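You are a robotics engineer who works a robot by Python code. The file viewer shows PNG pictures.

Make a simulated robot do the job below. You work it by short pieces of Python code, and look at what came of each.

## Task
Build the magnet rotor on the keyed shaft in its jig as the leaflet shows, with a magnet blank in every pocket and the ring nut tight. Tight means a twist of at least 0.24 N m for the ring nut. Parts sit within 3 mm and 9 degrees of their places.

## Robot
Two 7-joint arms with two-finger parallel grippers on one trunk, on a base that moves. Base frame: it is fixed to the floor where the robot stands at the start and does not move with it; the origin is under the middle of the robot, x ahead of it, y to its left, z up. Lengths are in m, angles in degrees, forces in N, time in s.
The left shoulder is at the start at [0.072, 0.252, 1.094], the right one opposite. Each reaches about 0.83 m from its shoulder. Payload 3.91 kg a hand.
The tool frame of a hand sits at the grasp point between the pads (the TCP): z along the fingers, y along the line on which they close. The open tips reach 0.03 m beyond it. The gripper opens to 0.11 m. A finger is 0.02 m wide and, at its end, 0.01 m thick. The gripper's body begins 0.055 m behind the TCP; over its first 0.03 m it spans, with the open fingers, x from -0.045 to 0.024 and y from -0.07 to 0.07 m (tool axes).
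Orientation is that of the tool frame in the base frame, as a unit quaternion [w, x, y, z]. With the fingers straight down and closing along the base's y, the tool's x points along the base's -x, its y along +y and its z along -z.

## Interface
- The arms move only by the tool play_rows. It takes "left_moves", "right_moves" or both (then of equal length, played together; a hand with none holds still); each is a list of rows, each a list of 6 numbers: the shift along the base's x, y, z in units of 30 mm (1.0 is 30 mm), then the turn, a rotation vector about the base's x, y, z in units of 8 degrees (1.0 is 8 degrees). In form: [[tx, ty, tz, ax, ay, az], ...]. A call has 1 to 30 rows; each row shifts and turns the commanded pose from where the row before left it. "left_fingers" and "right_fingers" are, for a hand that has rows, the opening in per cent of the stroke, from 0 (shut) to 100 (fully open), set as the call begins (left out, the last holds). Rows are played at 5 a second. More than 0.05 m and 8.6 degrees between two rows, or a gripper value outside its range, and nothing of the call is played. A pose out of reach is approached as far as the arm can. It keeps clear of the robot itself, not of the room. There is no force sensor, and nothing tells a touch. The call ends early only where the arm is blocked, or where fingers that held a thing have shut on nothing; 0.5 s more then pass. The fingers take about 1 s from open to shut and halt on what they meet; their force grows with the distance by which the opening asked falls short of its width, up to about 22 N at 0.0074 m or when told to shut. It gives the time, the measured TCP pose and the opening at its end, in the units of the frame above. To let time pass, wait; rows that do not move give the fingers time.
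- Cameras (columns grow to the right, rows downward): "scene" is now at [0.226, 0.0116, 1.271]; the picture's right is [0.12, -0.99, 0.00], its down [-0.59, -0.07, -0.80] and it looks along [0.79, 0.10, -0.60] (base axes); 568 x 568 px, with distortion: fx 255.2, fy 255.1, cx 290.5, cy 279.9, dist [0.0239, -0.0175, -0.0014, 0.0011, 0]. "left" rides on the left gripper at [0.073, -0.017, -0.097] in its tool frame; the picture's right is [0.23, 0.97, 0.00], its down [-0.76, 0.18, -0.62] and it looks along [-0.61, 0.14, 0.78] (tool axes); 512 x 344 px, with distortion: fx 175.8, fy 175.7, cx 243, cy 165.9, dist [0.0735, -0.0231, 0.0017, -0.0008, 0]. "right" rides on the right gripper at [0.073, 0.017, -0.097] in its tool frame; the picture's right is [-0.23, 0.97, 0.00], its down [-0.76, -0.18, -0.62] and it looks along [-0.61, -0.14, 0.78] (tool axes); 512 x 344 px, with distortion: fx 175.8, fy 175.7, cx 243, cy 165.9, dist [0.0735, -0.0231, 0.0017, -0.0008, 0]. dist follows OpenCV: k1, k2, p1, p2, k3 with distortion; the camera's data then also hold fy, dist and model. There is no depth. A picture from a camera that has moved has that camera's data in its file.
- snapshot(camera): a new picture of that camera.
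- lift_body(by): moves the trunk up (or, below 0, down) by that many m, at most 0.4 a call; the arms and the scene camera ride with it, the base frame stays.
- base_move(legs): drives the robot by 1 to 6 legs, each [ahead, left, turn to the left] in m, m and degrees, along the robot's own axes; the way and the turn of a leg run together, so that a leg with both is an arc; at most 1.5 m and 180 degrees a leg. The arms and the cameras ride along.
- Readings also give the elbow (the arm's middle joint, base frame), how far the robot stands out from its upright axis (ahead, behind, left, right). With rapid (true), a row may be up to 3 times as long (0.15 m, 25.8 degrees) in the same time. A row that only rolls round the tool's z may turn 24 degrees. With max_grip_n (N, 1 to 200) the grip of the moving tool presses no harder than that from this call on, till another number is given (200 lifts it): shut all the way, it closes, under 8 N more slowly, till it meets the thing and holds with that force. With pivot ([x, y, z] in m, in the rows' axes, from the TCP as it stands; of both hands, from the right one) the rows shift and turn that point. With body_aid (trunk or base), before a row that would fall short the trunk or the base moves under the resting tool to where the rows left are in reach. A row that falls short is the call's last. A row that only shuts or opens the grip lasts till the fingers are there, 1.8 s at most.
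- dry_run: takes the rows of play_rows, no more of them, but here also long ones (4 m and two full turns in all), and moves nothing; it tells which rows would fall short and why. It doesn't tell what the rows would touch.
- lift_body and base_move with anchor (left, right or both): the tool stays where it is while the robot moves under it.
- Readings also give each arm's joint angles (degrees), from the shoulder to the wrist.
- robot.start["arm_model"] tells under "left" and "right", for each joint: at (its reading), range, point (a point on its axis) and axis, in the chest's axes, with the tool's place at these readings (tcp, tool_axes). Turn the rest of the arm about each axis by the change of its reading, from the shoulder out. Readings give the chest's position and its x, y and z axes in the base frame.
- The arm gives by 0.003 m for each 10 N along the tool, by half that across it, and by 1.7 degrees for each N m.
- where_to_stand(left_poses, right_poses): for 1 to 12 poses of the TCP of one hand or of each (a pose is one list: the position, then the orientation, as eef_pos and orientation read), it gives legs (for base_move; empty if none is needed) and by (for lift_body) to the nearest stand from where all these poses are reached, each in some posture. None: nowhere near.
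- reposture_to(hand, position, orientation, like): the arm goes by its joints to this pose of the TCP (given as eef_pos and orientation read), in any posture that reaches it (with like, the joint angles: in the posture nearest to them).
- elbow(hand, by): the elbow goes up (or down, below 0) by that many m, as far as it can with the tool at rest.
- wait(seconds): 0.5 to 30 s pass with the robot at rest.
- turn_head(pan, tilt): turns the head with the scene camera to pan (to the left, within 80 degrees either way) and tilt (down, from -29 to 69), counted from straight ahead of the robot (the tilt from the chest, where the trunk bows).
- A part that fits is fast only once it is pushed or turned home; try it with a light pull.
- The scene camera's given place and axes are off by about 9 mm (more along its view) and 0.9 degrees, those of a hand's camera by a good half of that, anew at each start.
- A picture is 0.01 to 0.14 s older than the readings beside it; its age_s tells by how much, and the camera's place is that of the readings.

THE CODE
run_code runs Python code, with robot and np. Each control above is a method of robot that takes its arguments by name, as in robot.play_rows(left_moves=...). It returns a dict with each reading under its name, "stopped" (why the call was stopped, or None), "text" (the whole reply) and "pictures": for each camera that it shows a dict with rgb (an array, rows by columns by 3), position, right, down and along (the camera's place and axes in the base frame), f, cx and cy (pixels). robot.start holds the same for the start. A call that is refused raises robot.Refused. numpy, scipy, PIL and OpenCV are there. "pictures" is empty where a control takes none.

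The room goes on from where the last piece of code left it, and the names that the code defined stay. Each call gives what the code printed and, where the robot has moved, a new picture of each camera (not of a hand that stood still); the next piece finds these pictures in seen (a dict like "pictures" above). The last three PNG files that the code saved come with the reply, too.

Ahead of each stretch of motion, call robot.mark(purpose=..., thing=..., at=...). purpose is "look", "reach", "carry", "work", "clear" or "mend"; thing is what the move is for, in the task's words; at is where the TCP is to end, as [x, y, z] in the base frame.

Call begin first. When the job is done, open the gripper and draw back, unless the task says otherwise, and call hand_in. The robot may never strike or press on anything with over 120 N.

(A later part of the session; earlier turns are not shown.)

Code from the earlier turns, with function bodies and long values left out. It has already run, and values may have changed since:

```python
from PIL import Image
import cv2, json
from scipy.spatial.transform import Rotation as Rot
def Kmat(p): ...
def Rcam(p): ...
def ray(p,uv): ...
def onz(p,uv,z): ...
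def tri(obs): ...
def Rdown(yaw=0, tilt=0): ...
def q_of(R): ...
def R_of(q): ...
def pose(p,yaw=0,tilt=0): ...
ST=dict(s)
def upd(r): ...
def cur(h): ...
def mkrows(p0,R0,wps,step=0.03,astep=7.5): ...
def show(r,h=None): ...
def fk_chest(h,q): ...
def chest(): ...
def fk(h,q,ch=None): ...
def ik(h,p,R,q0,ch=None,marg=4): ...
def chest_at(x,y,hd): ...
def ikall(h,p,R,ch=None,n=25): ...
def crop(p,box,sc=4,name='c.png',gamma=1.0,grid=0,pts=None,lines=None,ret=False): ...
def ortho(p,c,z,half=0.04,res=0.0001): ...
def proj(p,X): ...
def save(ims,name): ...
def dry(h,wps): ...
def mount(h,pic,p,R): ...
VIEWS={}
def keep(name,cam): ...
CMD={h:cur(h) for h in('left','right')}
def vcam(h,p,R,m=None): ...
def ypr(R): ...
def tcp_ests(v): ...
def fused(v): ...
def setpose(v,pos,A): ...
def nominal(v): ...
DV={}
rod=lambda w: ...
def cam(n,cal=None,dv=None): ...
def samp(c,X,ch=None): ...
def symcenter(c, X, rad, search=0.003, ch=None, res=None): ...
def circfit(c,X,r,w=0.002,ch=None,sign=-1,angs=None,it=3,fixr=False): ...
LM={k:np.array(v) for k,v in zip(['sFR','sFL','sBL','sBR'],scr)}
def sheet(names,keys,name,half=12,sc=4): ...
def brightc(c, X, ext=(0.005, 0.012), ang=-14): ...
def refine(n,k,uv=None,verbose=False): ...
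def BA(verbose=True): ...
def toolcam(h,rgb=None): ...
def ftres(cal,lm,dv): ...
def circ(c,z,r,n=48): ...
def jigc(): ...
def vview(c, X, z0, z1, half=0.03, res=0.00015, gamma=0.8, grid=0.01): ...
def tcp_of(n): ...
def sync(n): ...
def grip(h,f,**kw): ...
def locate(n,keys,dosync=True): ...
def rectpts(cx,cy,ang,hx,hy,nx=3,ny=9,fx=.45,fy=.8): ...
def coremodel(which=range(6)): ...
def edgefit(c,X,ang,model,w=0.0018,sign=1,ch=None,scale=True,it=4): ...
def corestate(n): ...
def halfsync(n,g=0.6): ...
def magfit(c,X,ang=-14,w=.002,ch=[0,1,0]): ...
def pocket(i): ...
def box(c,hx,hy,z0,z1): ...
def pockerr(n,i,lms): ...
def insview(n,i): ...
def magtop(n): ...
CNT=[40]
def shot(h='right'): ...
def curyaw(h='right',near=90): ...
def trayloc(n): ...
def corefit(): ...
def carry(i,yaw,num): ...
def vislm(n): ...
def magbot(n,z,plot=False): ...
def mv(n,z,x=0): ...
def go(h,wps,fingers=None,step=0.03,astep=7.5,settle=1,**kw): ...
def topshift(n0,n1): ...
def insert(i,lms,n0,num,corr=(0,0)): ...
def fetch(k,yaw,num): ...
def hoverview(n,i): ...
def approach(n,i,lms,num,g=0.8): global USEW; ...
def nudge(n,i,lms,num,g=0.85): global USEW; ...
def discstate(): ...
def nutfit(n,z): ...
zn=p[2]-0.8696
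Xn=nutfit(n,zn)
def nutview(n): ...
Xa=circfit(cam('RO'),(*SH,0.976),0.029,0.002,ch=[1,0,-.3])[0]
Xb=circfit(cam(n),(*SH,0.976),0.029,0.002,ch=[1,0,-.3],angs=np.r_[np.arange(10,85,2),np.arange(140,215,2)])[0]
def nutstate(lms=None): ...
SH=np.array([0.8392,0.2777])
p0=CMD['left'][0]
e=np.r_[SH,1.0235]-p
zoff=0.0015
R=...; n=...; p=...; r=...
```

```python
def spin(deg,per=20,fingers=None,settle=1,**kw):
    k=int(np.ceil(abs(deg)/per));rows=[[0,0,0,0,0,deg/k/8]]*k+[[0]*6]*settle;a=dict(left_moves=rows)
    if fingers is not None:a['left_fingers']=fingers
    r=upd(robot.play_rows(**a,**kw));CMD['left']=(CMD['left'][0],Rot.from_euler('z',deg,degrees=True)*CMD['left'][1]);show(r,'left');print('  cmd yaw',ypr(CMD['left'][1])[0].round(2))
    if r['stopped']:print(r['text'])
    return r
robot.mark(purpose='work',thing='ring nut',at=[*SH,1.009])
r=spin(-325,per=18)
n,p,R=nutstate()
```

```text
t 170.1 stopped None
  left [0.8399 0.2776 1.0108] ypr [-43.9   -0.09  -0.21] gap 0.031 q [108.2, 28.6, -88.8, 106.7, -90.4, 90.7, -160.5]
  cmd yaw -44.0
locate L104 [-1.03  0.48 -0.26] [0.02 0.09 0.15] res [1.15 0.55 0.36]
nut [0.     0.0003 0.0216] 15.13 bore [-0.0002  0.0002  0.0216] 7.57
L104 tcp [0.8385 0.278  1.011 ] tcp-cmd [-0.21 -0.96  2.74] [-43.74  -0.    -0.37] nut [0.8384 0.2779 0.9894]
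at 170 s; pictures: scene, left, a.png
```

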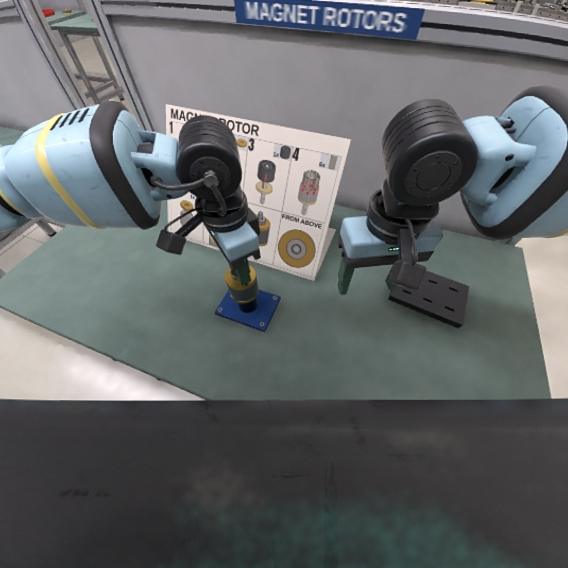

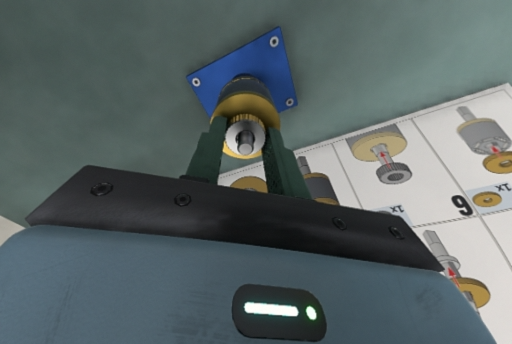

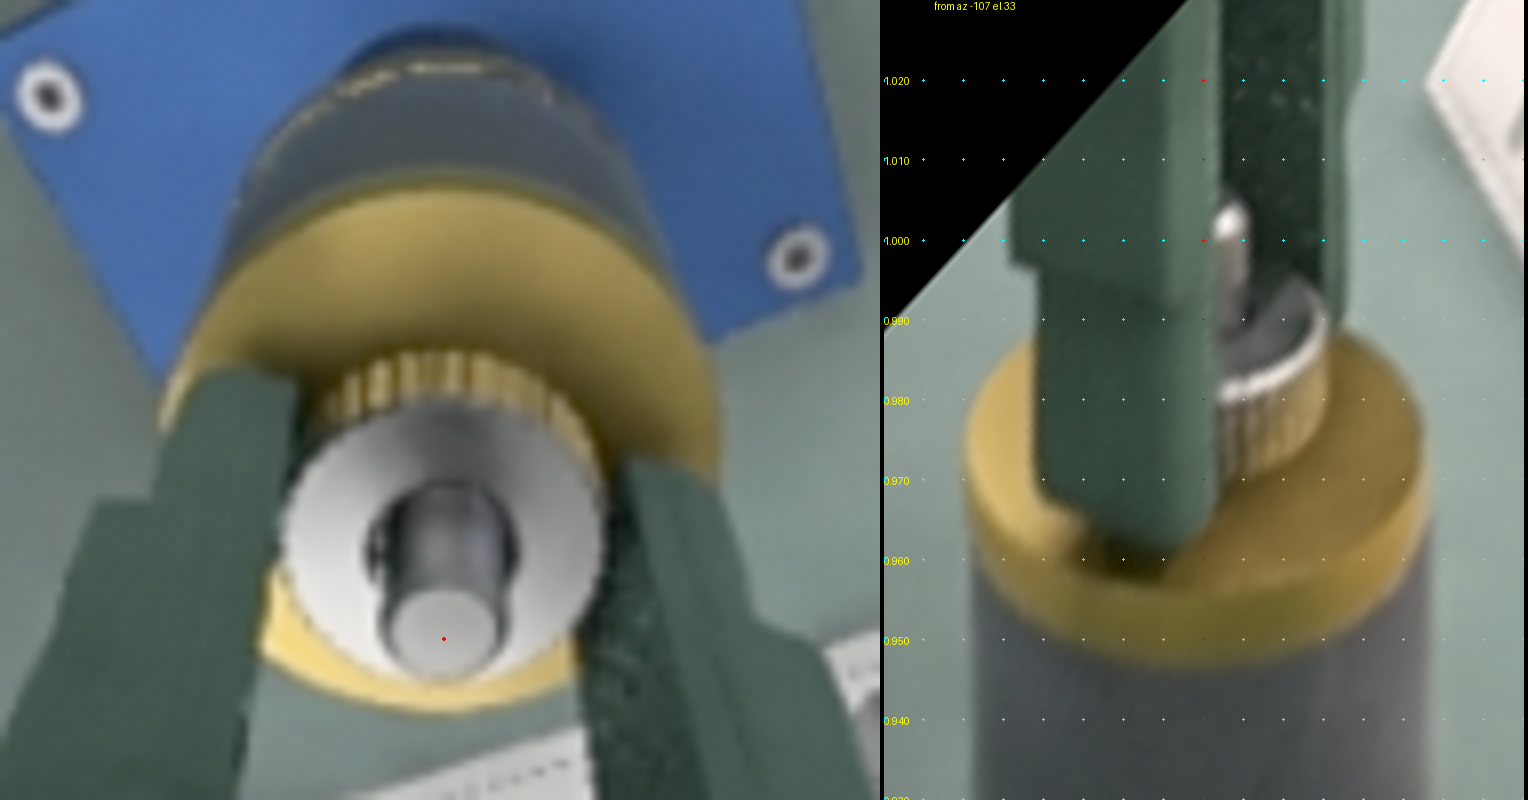

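```python
grip('left',38)
r=spin(325,per=23.5,settle=2)
n,p,R=nutstate(['sFL','sBL','sFR']);Image.open('a.png').save('b.png')
def nuttop(n):
    # nut's top centre from both hand cameras
    keep('Rx','right');c=dict(cam('RO'));c['rgb']=VIEWS['Rx']['rgb']
    a=circfit(cam(n),(*SH,0.989),0.0152,0.002,ch=[0,0,1]);print('left',a[:3]);return a[0]
X=nuttop(n);print(R.inv().apply(X-p))
```

```text
t 171.2 stopped None
  left [0.8386 0.2784 1.0087] ypr [-44.41  -0.09  -0.21] gap 0.0422 q [108.1, 28.6, -88.9, 106.8, -90.7, 90.6, -161.1]
t 174.7 stopped None
  left [0.8388 0.2787 1.0086] ypr [-79.13   0.23   0.1 ] gap 0.0422 q [107.7, 28.5, -88.7, 106.8, -91.1, 91.0, 164.2]
  cmd yaw -79.0
locate L105 [-0.07  0.36 -0.  ] [ 0.02  0.01 -0.02] res [0.16 0.12 0.05]
nut [-0.0025  0.0002  0.0216] 15.25 bore [-0.003   0.0002  0.0216] 7.71
L105 tcp [0.8388 0.2783 1.0092] tcp-cmd [ 0.11 -0.65  0.99] [-79.28   0.17   0.02] nut [0.8388 0.2784 0.9877]
left (array([0.8391, 0.2767, 0.989 ]), np.float64(0.015152441014203454), np.float64(0.2008210928965996))
[-0.0017  0.      0.0202]
at 175 s; pictures: scene, left, a.png, b.png
```

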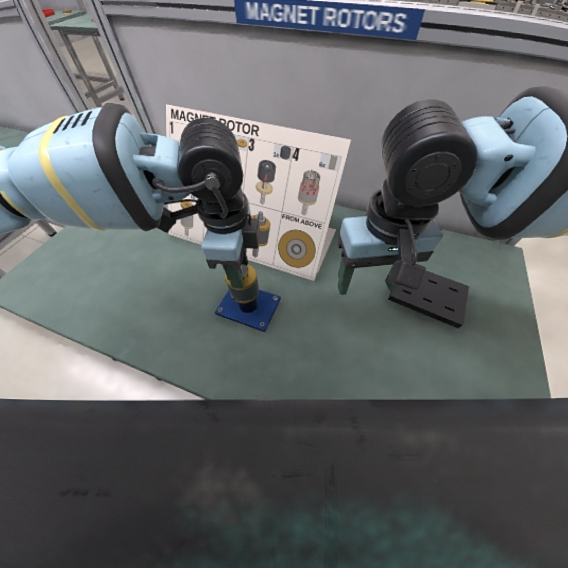

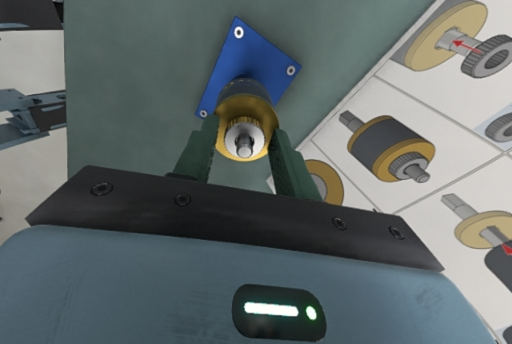

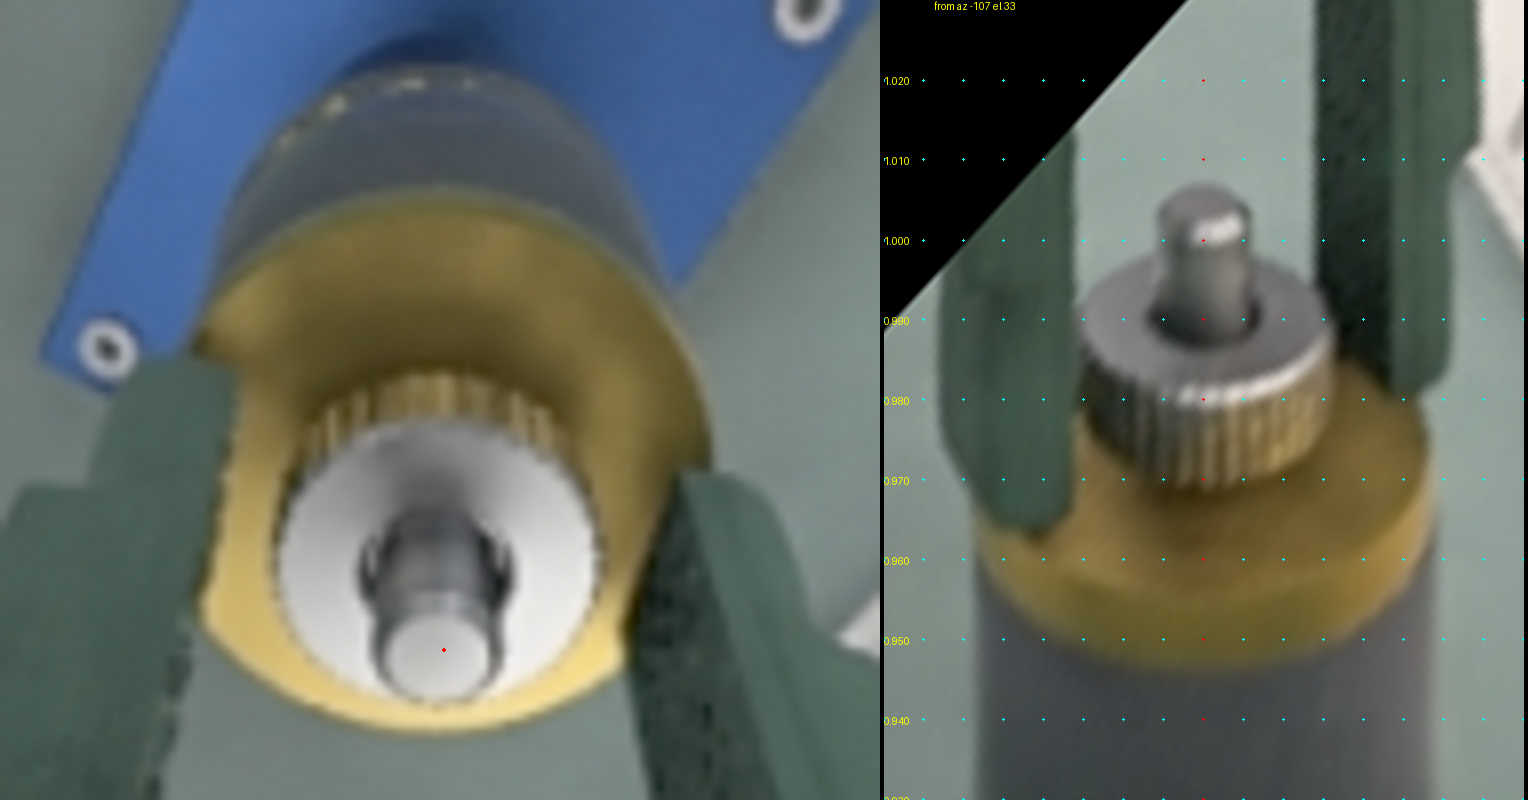

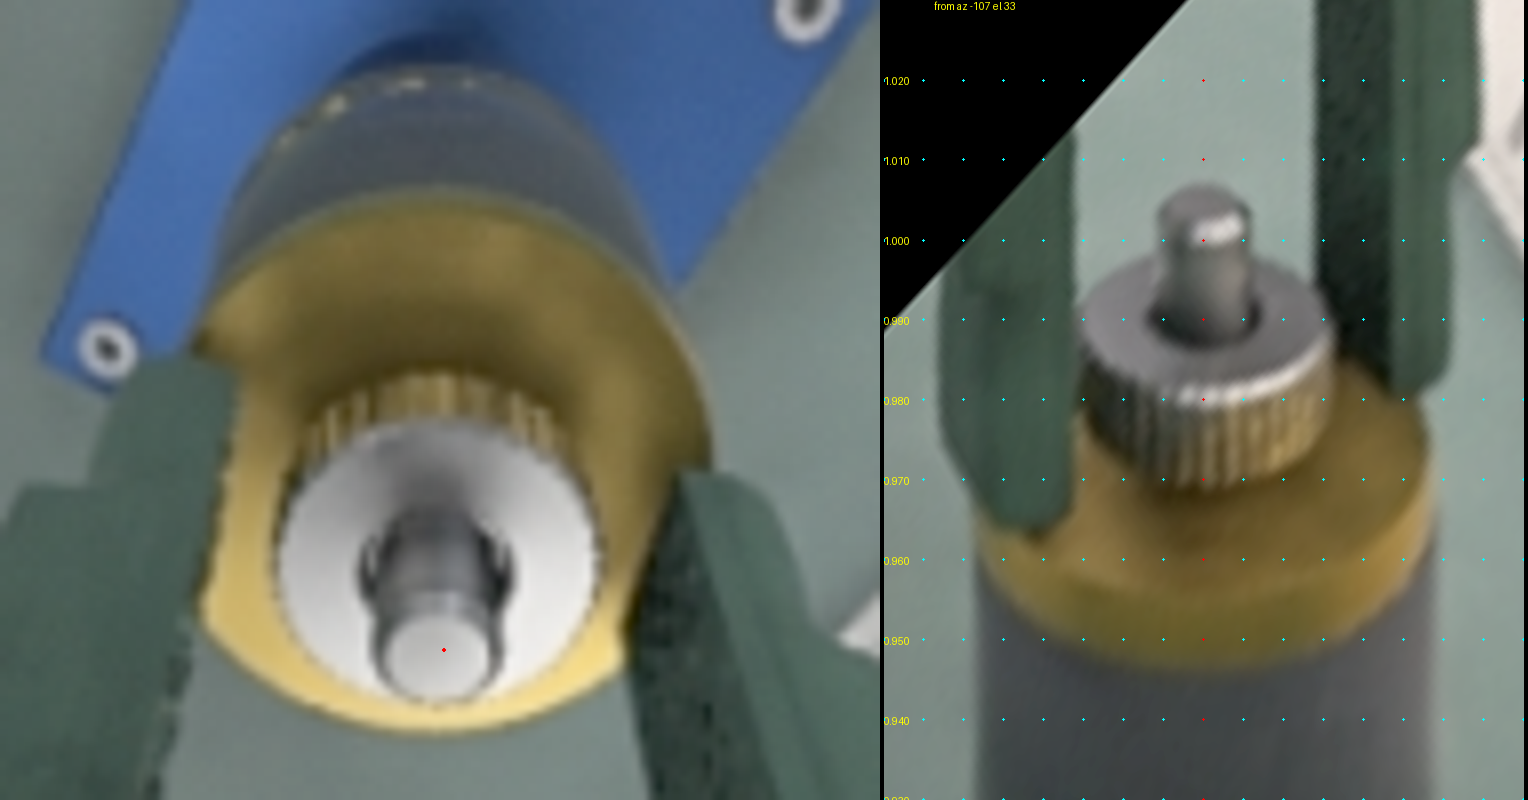

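```python
r=go('left',[(CMD['left'][0]+[0.0002,-0.0008,0.0006],None)],fingers=0,settle=2)
n,p,R=nutstate(['sFL','sBL','sFR'])
r=spin(-325,per=20,settle=2)
n,p,R=nutstate(['sFL','sBL','sFR'])
```

```text
t 175.9 stopped None
  left [0.8401 0.2778 1.0086] ypr [-79.13   0.16   0.02] gap 0.0311 q [107.7, 28.4, -88.7, 106.7, -91.1, 91.1, 164.4]
locate L106 [-0.46  0.11  0.19] [ 0.    0.04 -0.01] res [0.12 0.08 0.07]
nut [-0.001   0.0006  0.0216] 15.58 bore [-0.0017  0.0005  0.0216] 7.71
L106 tcp [0.839  0.2774 1.0092] tcp-cmd [ 0.14 -0.73  0.29] [-79.18   0.17  -0.08] nut [0.839  0.2775 0.9876]
t 180.0 stopped None
  left [0.8405 0.277  1.0097] ypr [-44.2    0.32  -0.13] gap 0.0311 q [107.9, 28.1, -89.1, 106.4, -90.7, 90.9, -160.8]
  cmd yaw -44.0
locate L107 [-0.63  0.2  -0.26] [0.02 0.05 0.02] res [0.1  0.07 0.08]
nut [-0.0012  0.0006  0.0216] 15.46 bore [-0.0017  0.0004  0.0216] 7.67
L107 tcp [0.8392 0.2768 1.0086] tcp-cmd [ 0.31 -1.41 -0.22] [-44.24   0.43  -0.22] nut [0.839  0.2768 0.9871]
at 180 s; pictures: scene, left, a.png
```

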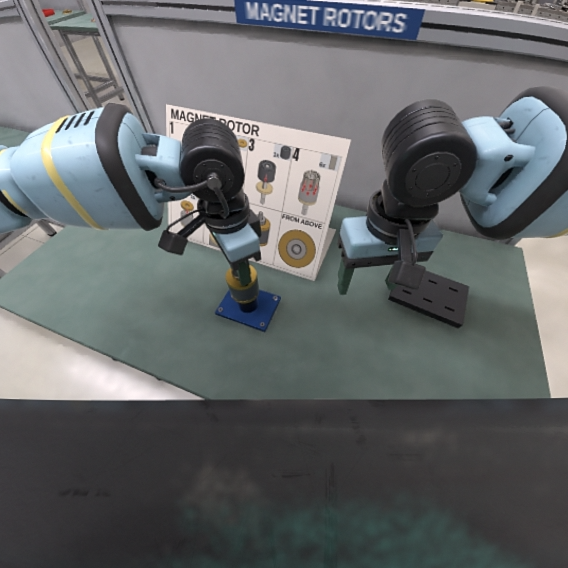

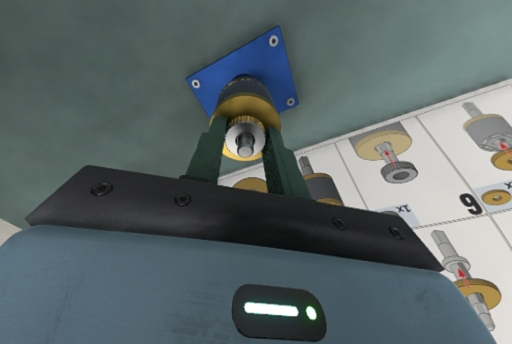

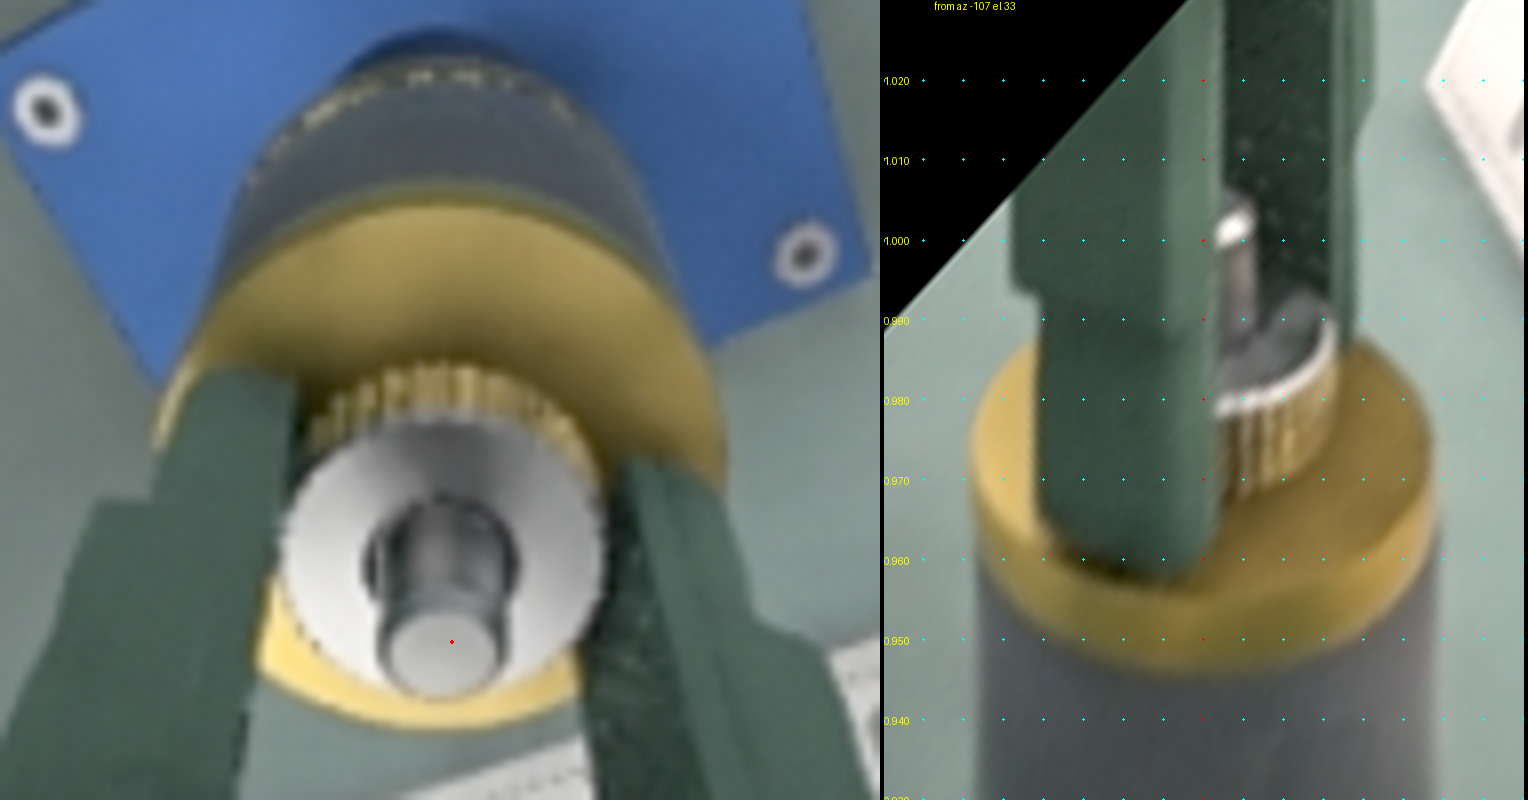

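```python
grip('left',38)
r=spin(325,per=23.5,settle=2)
n,p,R=nutstate(['sFL','sBL','sFR'])
X=nuttop(n);print(R.inv().apply(X-p))
def stick(n,zt=0.989):
    # how far the shaft tip stands above the nut, from one hand picture (both share an axis)
    c=cam(n);a=circfit(c,(*SH,zt),0.0152,0.002,ch=[0,0,1]);t=circfit(c,(*a[0][:2],1.0035),0.0048,0.0015,ch=[0,0,1])
    o,d=ray(c,proj(c,a[0])[0]);s_=((t[0]-o)[:2]@d[:2])/(d[:2]@d[:2]);return round((1.0035-(o+s_*d)[2])*1000,2),round(a[1]*1000,2),round(t[1]*1000,2),round(t[2],2)
print([stick(m) for m in['L103','L104','L105','L107',n]])
```

```text
t 181.5 stopped None
  left [0.8394 0.2752 1.0089] ypr [-44.16   0.38  -0.28] gap 0.0421 q [107.9, 28.2, -89.0, 106.4, -90.6, 90.9, -160.7]
t 184.8 stopped None
  left [0.84   0.2778 1.0099] ypr [-79.13   0.16   0.02] gap 0.0421 q [107.6, 28.3, -88.3, 106.7, -91.1, 91.3, 164.5]
  cmd yaw -79.0
locate L108 [-0.42  0.01 -0.12] [ 0.    0.03 -0.02] res [0.11 0.14 0.05]
nut [0.0003 0.     0.0216] 15.25 bore [-0.0006  0.0002  0.0216] 7.61
L108 tcp [0.839  0.2772 1.0098] tcp-cmd [ 0.1  -0.96  0.91] [-79.17   0.08  -0.05] nut [0.839  0.2772 0.9882]
left (array([0.8388, 0.2779, 0.989 ]), np.float64(0.015194477443343325), np.float64(0.2021935215136923))
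[ 0.0007 -0.0001  0.0208]
[(np.float64(13.16), np.float64(15.41), np.float64(4.45), np.float64(0.06)), (np.float64(14.0), np.float64(15.16), np.float64(4.45), np.float64(0.1)), (np.float64(14.53), np.float64(15.15), np.float64(4.45), np.float64(0.05)), (np.float64(15.84), np.float64(15.23), np.float64(4.41), np.float64(0.1)), (np.float64(16.29), np.float64(15.19), np.float64(4.42), np.float64(0.1))]
at 185 s; pictures: scene, left, a.png
```

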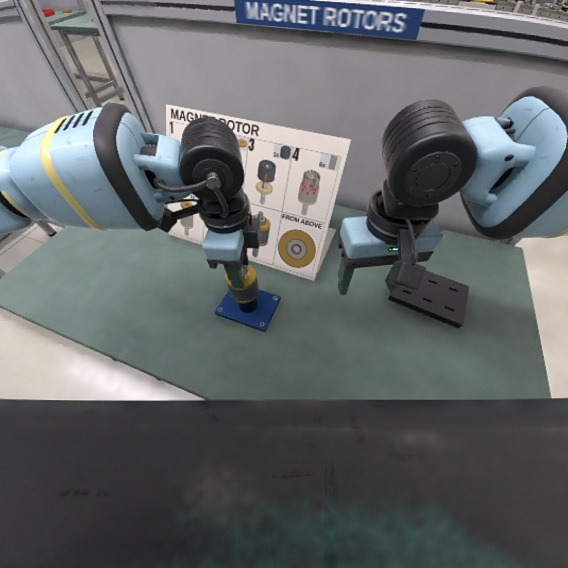

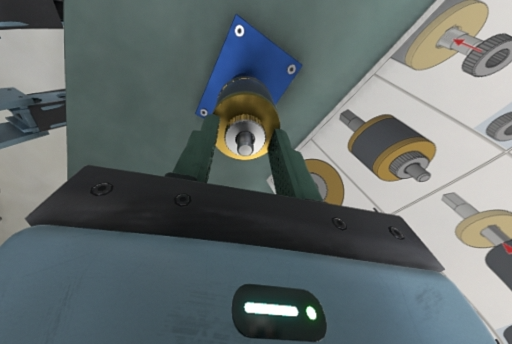

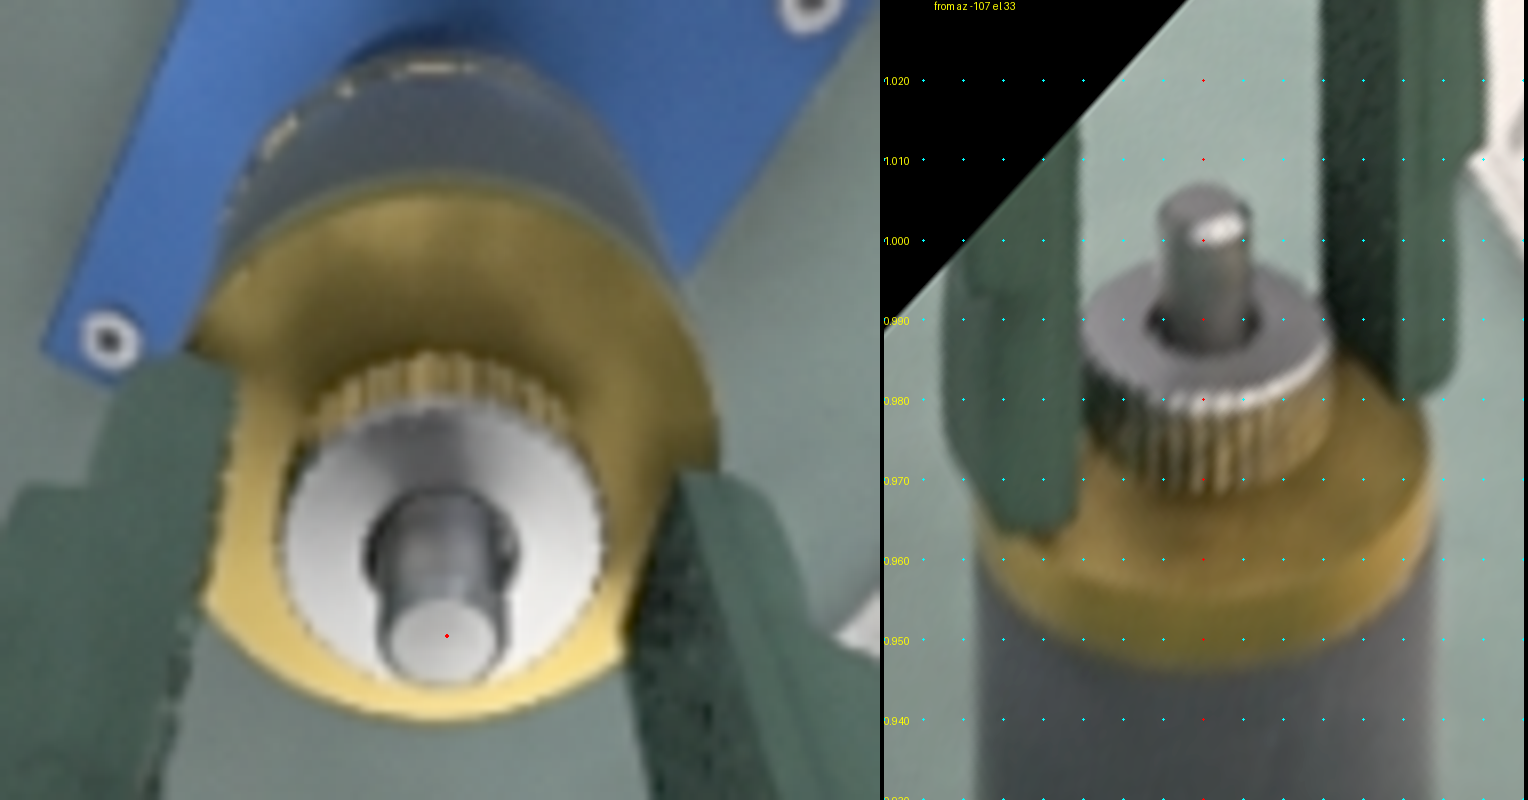

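```python
def stroke(deg,dz=-0.001,per=20):
    grip('left',0)
    k=int(np.ceil(abs(deg)/per));rows=[[0,0,dz/0.03,0,0,-5/8]]+[[0,0,0,0,0,(deg+5)/k/8]]*k+[[0]*6]*2
    r=upd(robot.play_rows(left_moves=rows));CMD['left']=(CMD['left'][0]+[0,0,dz],Rot.from_euler('z',deg,degrees=True)*CMD['left'][1]);show(r,'left');print('  cmd yaw',ypr(CMD['left'][1])[0].round(2))
    if r['stopped']:print(r['text'])
    return r
r=stroke(-325)
n,p,R=nutstate(['sFL','sBL','sFR']);print(stick(n))
```

```text
t 185.4 stopped None
  left [0.8399 0.2777 1.01  ] ypr [-79.13   0.16   0.02] gap 0.0312 q [107.6, 28.3, -88.3, 106.7, -91.1, 91.4, 164.5]
t 189.5 stopped None
  left [0.8395 0.2768 1.0088] ypr [-44.67   0.15   0.06] gap 0.0309 q [108.4, 28.3, -89.5, 106.8, -90.7, 90.5, -161.0]
  cmd yaw -44.0
locate L109 [-0.75  0.16 -0.04] [-0.    0.07  0.1 ] res [0.2  0.14 0.33]
nut [0.     0.0003 0.0216] 15.09 bore [-0.0001  0.0002  0.0216] 7.57
L109 tcp [0.8384 0.277  1.0094] tcp-cmd [-0.46 -1.16  1.56] [-44.63   0.2    0.04] nut [0.8384 0.2771 0.9879]
(np.float64(16.02), np.float64(14.97), np.float64(4.42), np.float64(0.1))
at 190 s; pictures: scene, left, a.png
```

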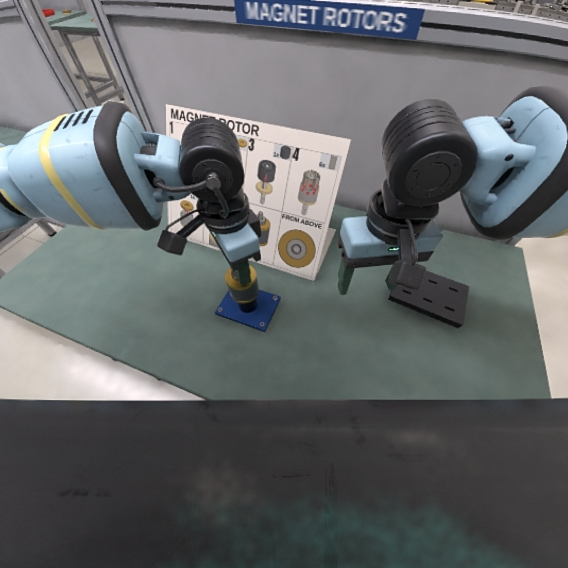

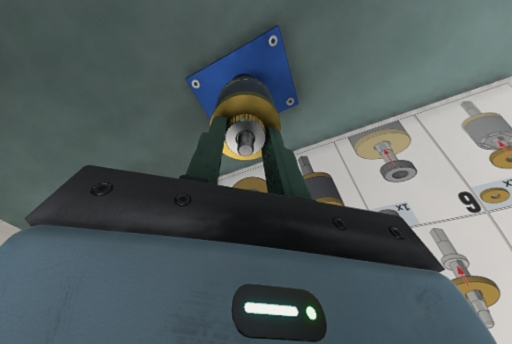

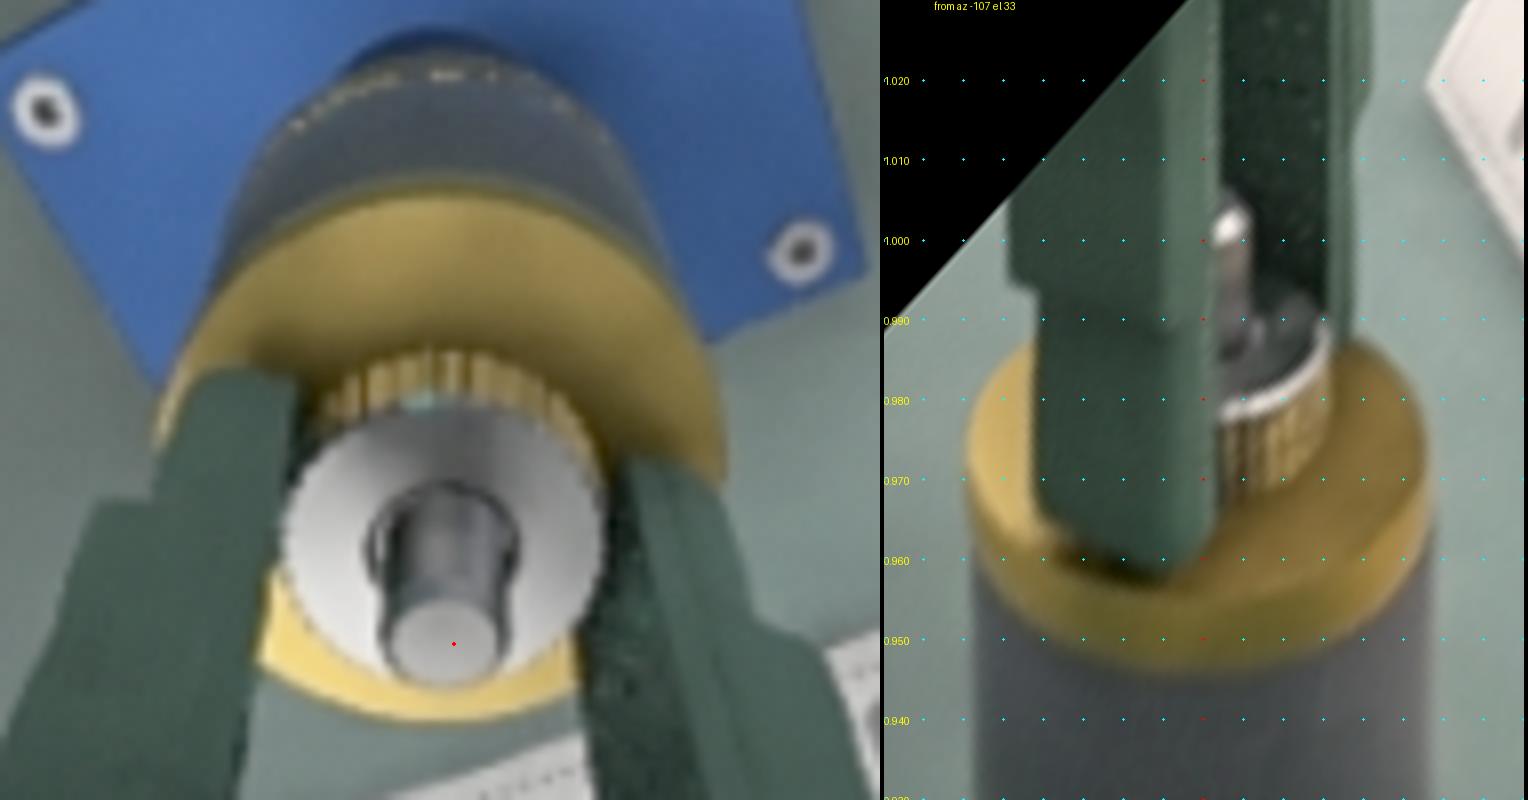

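```python
RX=[]
def rewind(deg=325):
    grip('left',38);r=spin(deg,per=23.5,settle=1)
    n,p,R=nutstate(['sFL','sBL','sFR']);X=nuttop(n);print('nut in hand',R.inv().apply(X-p),stick(n));RX.append(VIEWS['Rx']['rgb']);return n,p,R
n,p,R=rewind()
```

```text
t 190.1 stopped None
  left [0.839  0.2756 1.0085] ypr [-44.56   0.15   0.06] gap 0.042 q [108.4, 28.3, -89.5, 106.9, -90.8, 90.5, -160.6]
t 193.4 stopped None
  left [0.8397 0.2762 1.0085] ypr [-79.13   0.1   -0.23] gap 0.042 q [107.3, 28.1, -88.3, 106.6, -91.3, 91.5, 164.5]
  cmd yaw -79.0
locate L110 [0.16 0.44 0.14] [ 0.04 -0.02 -0.1 ] res [0.28 0.38 0.18]
nut [0.0003 0.0004 0.0216] 15.03 bore [0.0003 0.0003 0.0216] 7.49
L110 tcp [0.8391 0.2769 1.0093] tcp-cmd [ 0.21 -1.32  1.41] [-79.27   0.25  -0.19] nut [0.839  0.2769 0.9877]
left (array([0.839, 0.278, 0.989]), np.float64(0.014895227094144875), np.float64(0.13745841287067517))
nut in hand [0.001  0.0002 0.0203] (np.float64(16.07), np.float64(14.9), np.float64(4.41), np.float64(0.1))
at 193 s; pictures: scene, left, a.png
```

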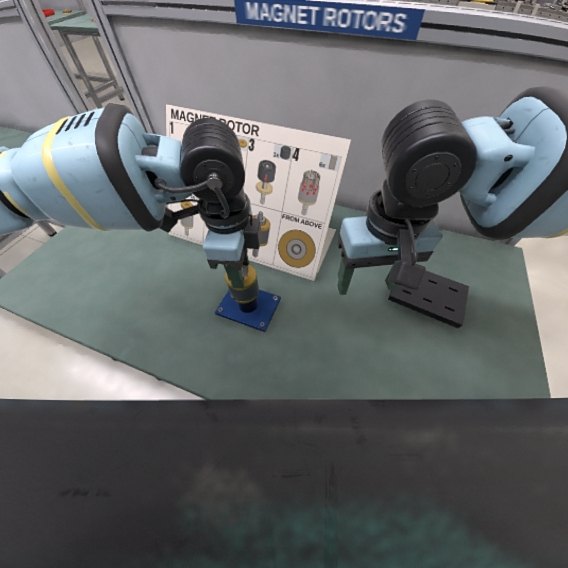

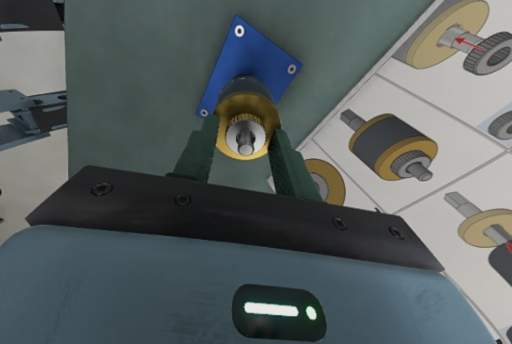

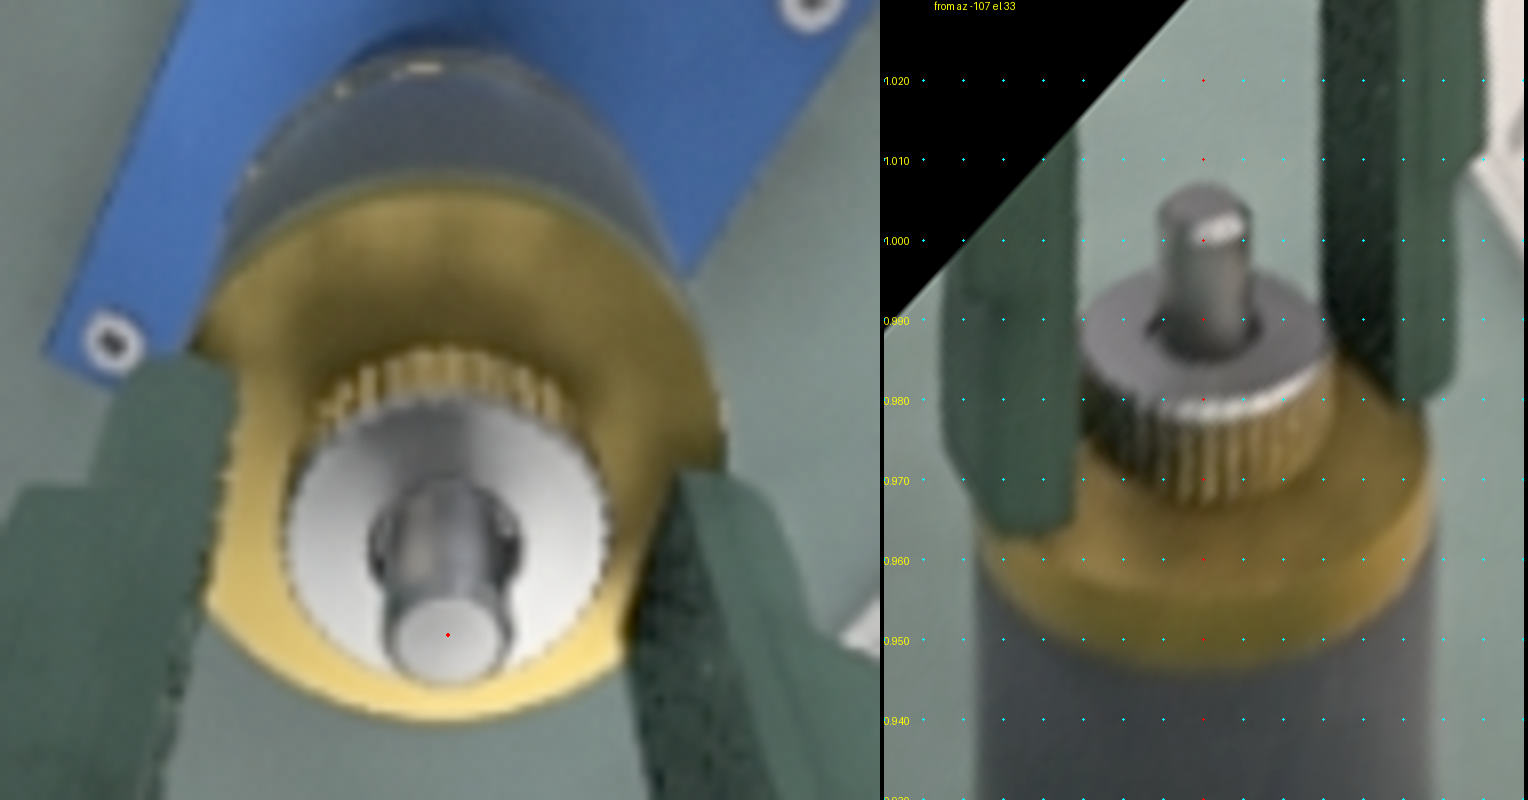

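```python
grip('left',0)
r=spin(-325,per=18,settle=2)
n,p,R=nutstate(['sFL','sBL','sFR']);print(stick(n))
```

```text
t 193.9 stopped None
  left [0.8397 0.2761 1.0084] ypr [-79.13   0.18  -0.15] gap 0.0309 q [107.3, 28.1, -88.3, 106.6, -91.3, 91.5, 164.5]
t 198.2 stopped None
  left [0.8393 0.2776 1.0079] ypr [-44.31   0.15   0.06] gap 0.0307 q [108.2, 28.3, -89.3, 106.9, -90.9, 90.5, -160.6]
  cmd yaw -44.0
locate L111 [-0.59 -0.12  0.18] [-0.01  0.04  0.  ] res [0.09 0.04 0.06]
nut [0.0009 0.0003 0.0216] 15.45 bore [0.0005 0.0002 0.0216] 7.55
L111 tcp [0.8385 0.2768 1.0084] tcp-cmd [-0.43 -1.39  0.49] [-44.38   0.1    0.04] nut [0.8384 0.2768 0.9868]
(np.float64(17.41), np.float64(15.16), np.float64(4.4), np.float64(0.1))
at 198 s; pictures: scene, left, a.png
```

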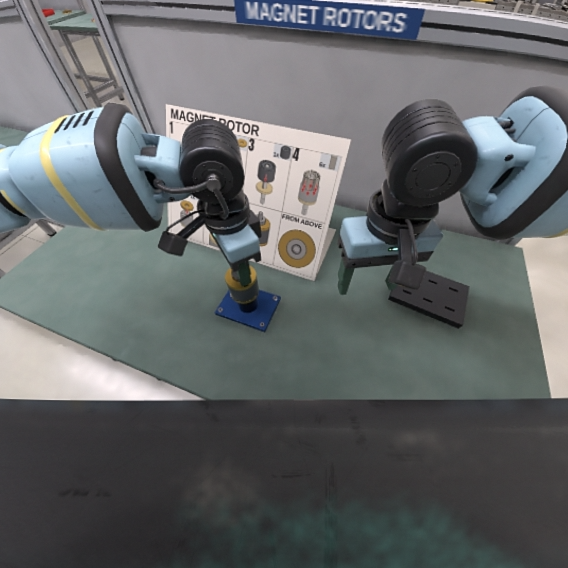

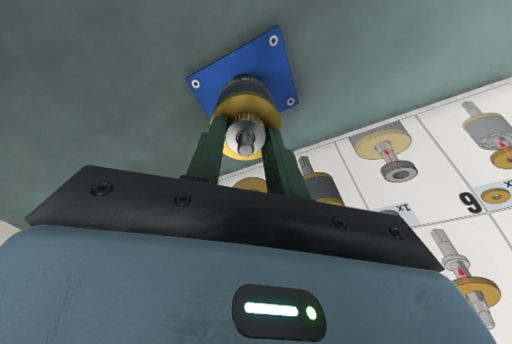

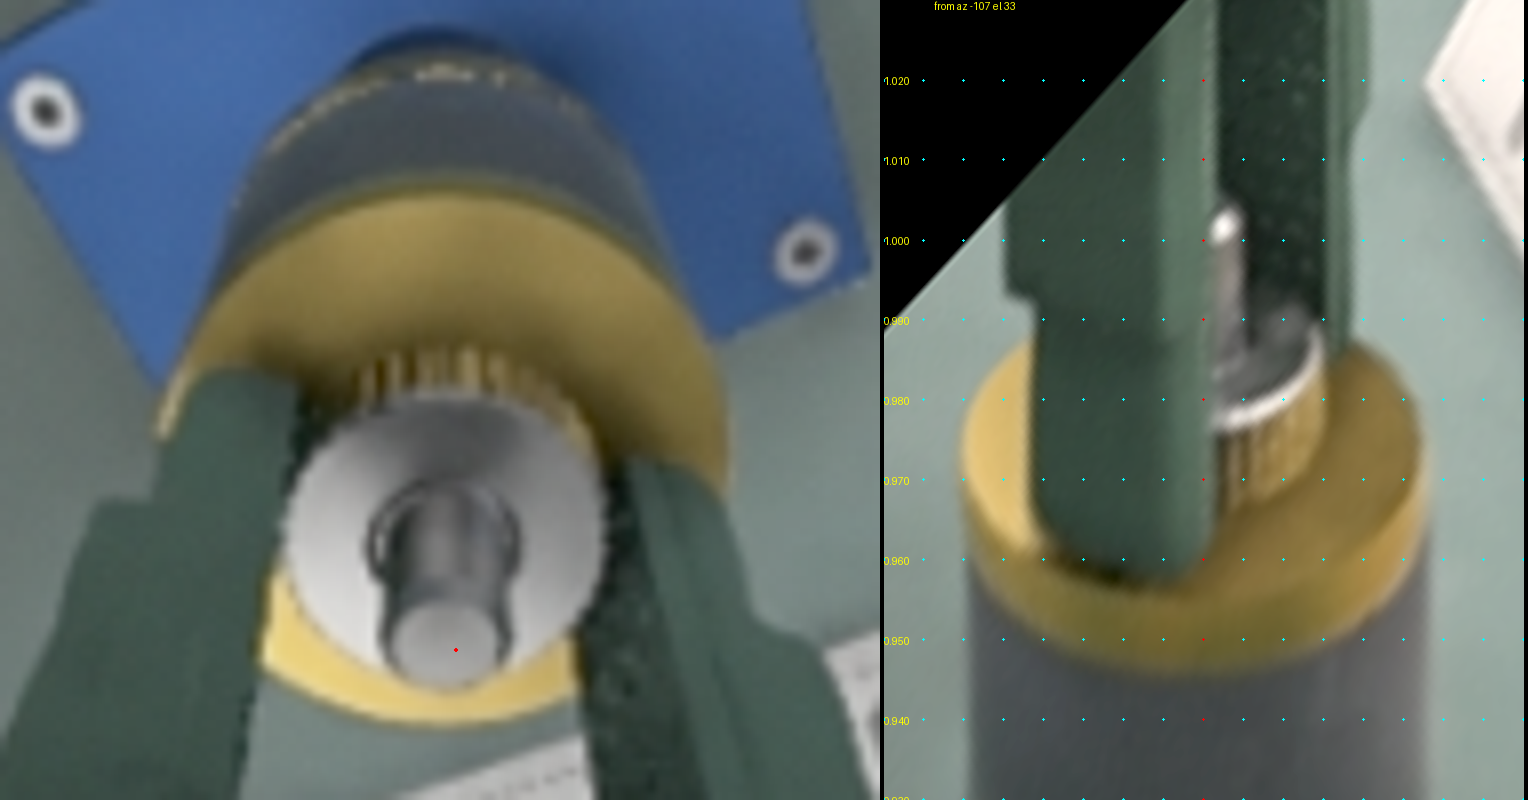

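```python
n,p,R=rewind()
def prof(rgb,u0,u1,z0=.96,z1=1.012):
    c=dict(cam('RO'));c['rgb']=rgb;f=(SH-c['position'][:2]);f/=np.linalg.norm(f);rt=np.array([f[1],-f[0],0]);z=np.arange(z0,z1,.00005);u=np.linspace(u0,u1,30)
    return z,samp(c,np.r_[SH,0]+u[None,:,None]*rt+z[:,None,None]*np.array([0,0,1.]),[0,0,1]).mean(1)
def nutz(rgb):
    z,I=prof(rgb,-.003,.006,.972,.983);a=z[np.gradient(I).argmax()];z,I=prof(rgb,0,.004,.995,1.005);b=z[np.gradient(I).argmax()];return round(a,5),round(b,5),round((b-a)*1000,2)
print([nutz(x) for x in RX])
```

```text
t 198.8 stopped None
  left [0.8384 0.2765 1.0098] ypr [-44.56   0.26   0.02] gap 0.0419 q [108.2, 28.3, -89.2, 106.8, -90.6, 90.7, -160.9]
t 202.1 stopped None
  left [0.84   0.2757 1.0082] ypr [-79.45  -0.09   0.07] gap 0.0419 q [107.1, 28.4, -87.9, 107.0, -91.5, 91.6, 164.2]
  cmd yaw -79.0
locate L112 [-0.34  0.69 -0.16] [0.05 0.03 0.  ] res [0.15 0.12 0.1 ]
nut [0.0004 0.0005 0.0216] 15.01 bore [0.     0.0005 0.0216] 7.58
L112 tcp [0.8387 0.2769 1.0086] tcp-cmd [-0.23 -1.31  0.78] [-79.54   0.02  -0.02] nut [0.8386 0.2769 0.9871]
left (array([0.8386, 0.2784, 0.989 ]), np.float64(0.014848052238997402), np.float64(0.2503806785188918))
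nut in hand [0.0015 0.0002 0.0196] (np.float64(15.17), np.float64(14.85), np.float64(5.27), np.float64(0.35))
[(np.float64(0.97775), np.float64(1.0), np.float64(22.25)), (np.float64(0.9767), np.float64(0.99985), np.float64(23.15))]
at 202 s; pictures: scene, left, a.png
```

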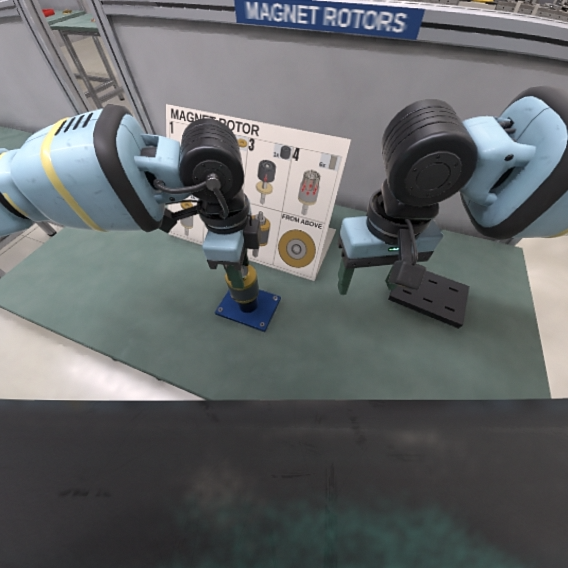

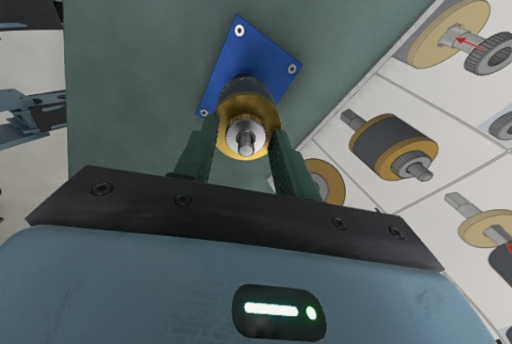

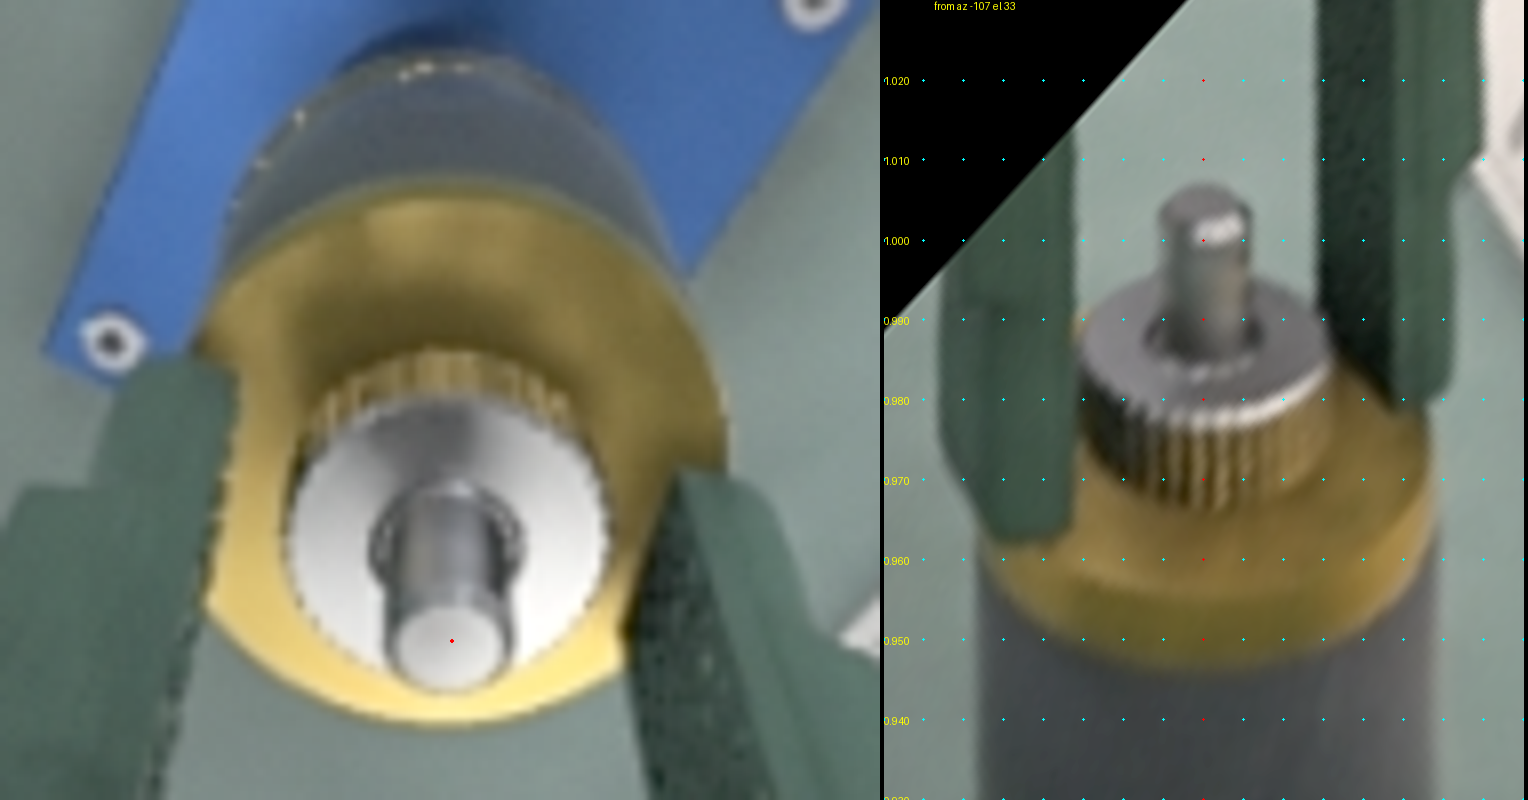

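```python
def lag():
    n=shot('left');p,R=fused(VIEWS[n]);e=(R*CMD['left'][1].inv()).as_rotvec(degrees=True);print(n,'lag',e.round(2),'z',round(p[2],4),'gap',ST['left_finger_gap']);return e[2]
grip('left',0);lag();TURN=0
for j in range(4):
    r=spin(-81,per=16.5,settle=2);TURN+=81
    if r['stopped'] or lag()>0.25: break
n='L%d'%CNT[0];nutview(n);print(TURN)
```

```text
t 202.7 stopped None
  left [0.8403 0.2759 1.0082] ypr [-79.61  -0.09   0.07] gap 0.0309 q [107.1, 28.4, -87.9, 107.0, -91.5, 91.6, 164.1]
L113 lag [-0.04  0.   -0.64] z 1.0089 gap 0.0309
t 204.2 stopped None
  left [0.8392 0.277  1.008 ] ypr [-160.55   -0.28   -0.4 ] gap 0.031 q [107.1, 28.1, -88.4, 106.4, -91.3, 91.6, 83.0]
  cmd yaw -160.0
L114 lag [ 0.38  0.37 -0.51] z 1.0085 gap 0.031
t 205.7 stopped None
  left [0.8395 0.2771 1.0082] ypr [118.66  -0.02  -0.26] gap 0.031 q [107.5, 28.4, -88.6, 106.9, -91.5, 91.0, 2.4]
  cmd yaw 119.0
L115 lag [ 0.1  -0.28 -0.32] z 1.0087 gap 0.031
t 207.2 stopped None
  left [0.8382 0.2771 1.0096] ypr [37.67  0.11  0.04] gap 0.0309 q [107.9, 28.5, -88.7, 106.9, -90.9, 90.9, -78.8]
  cmd yaw 38.0
L116 lag [-0.11  0.09 -0.34] z 1.0096 gap 0.0309
t 208.7 stopped None
  left [0.8385 0.2773 1.0086] ypr [-43.43   0.17  -0.19] gap 0.0314 q [107.9, 28.4, -88.9, 106.8, -90.9, 90.9, -159.8]
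  cmd yaw -43.0
L117 lag [-0.02  0.19 -0.43] z 1.0091 gap 0.0314
324
at 209 s; pictures: scene, left, a.png
```

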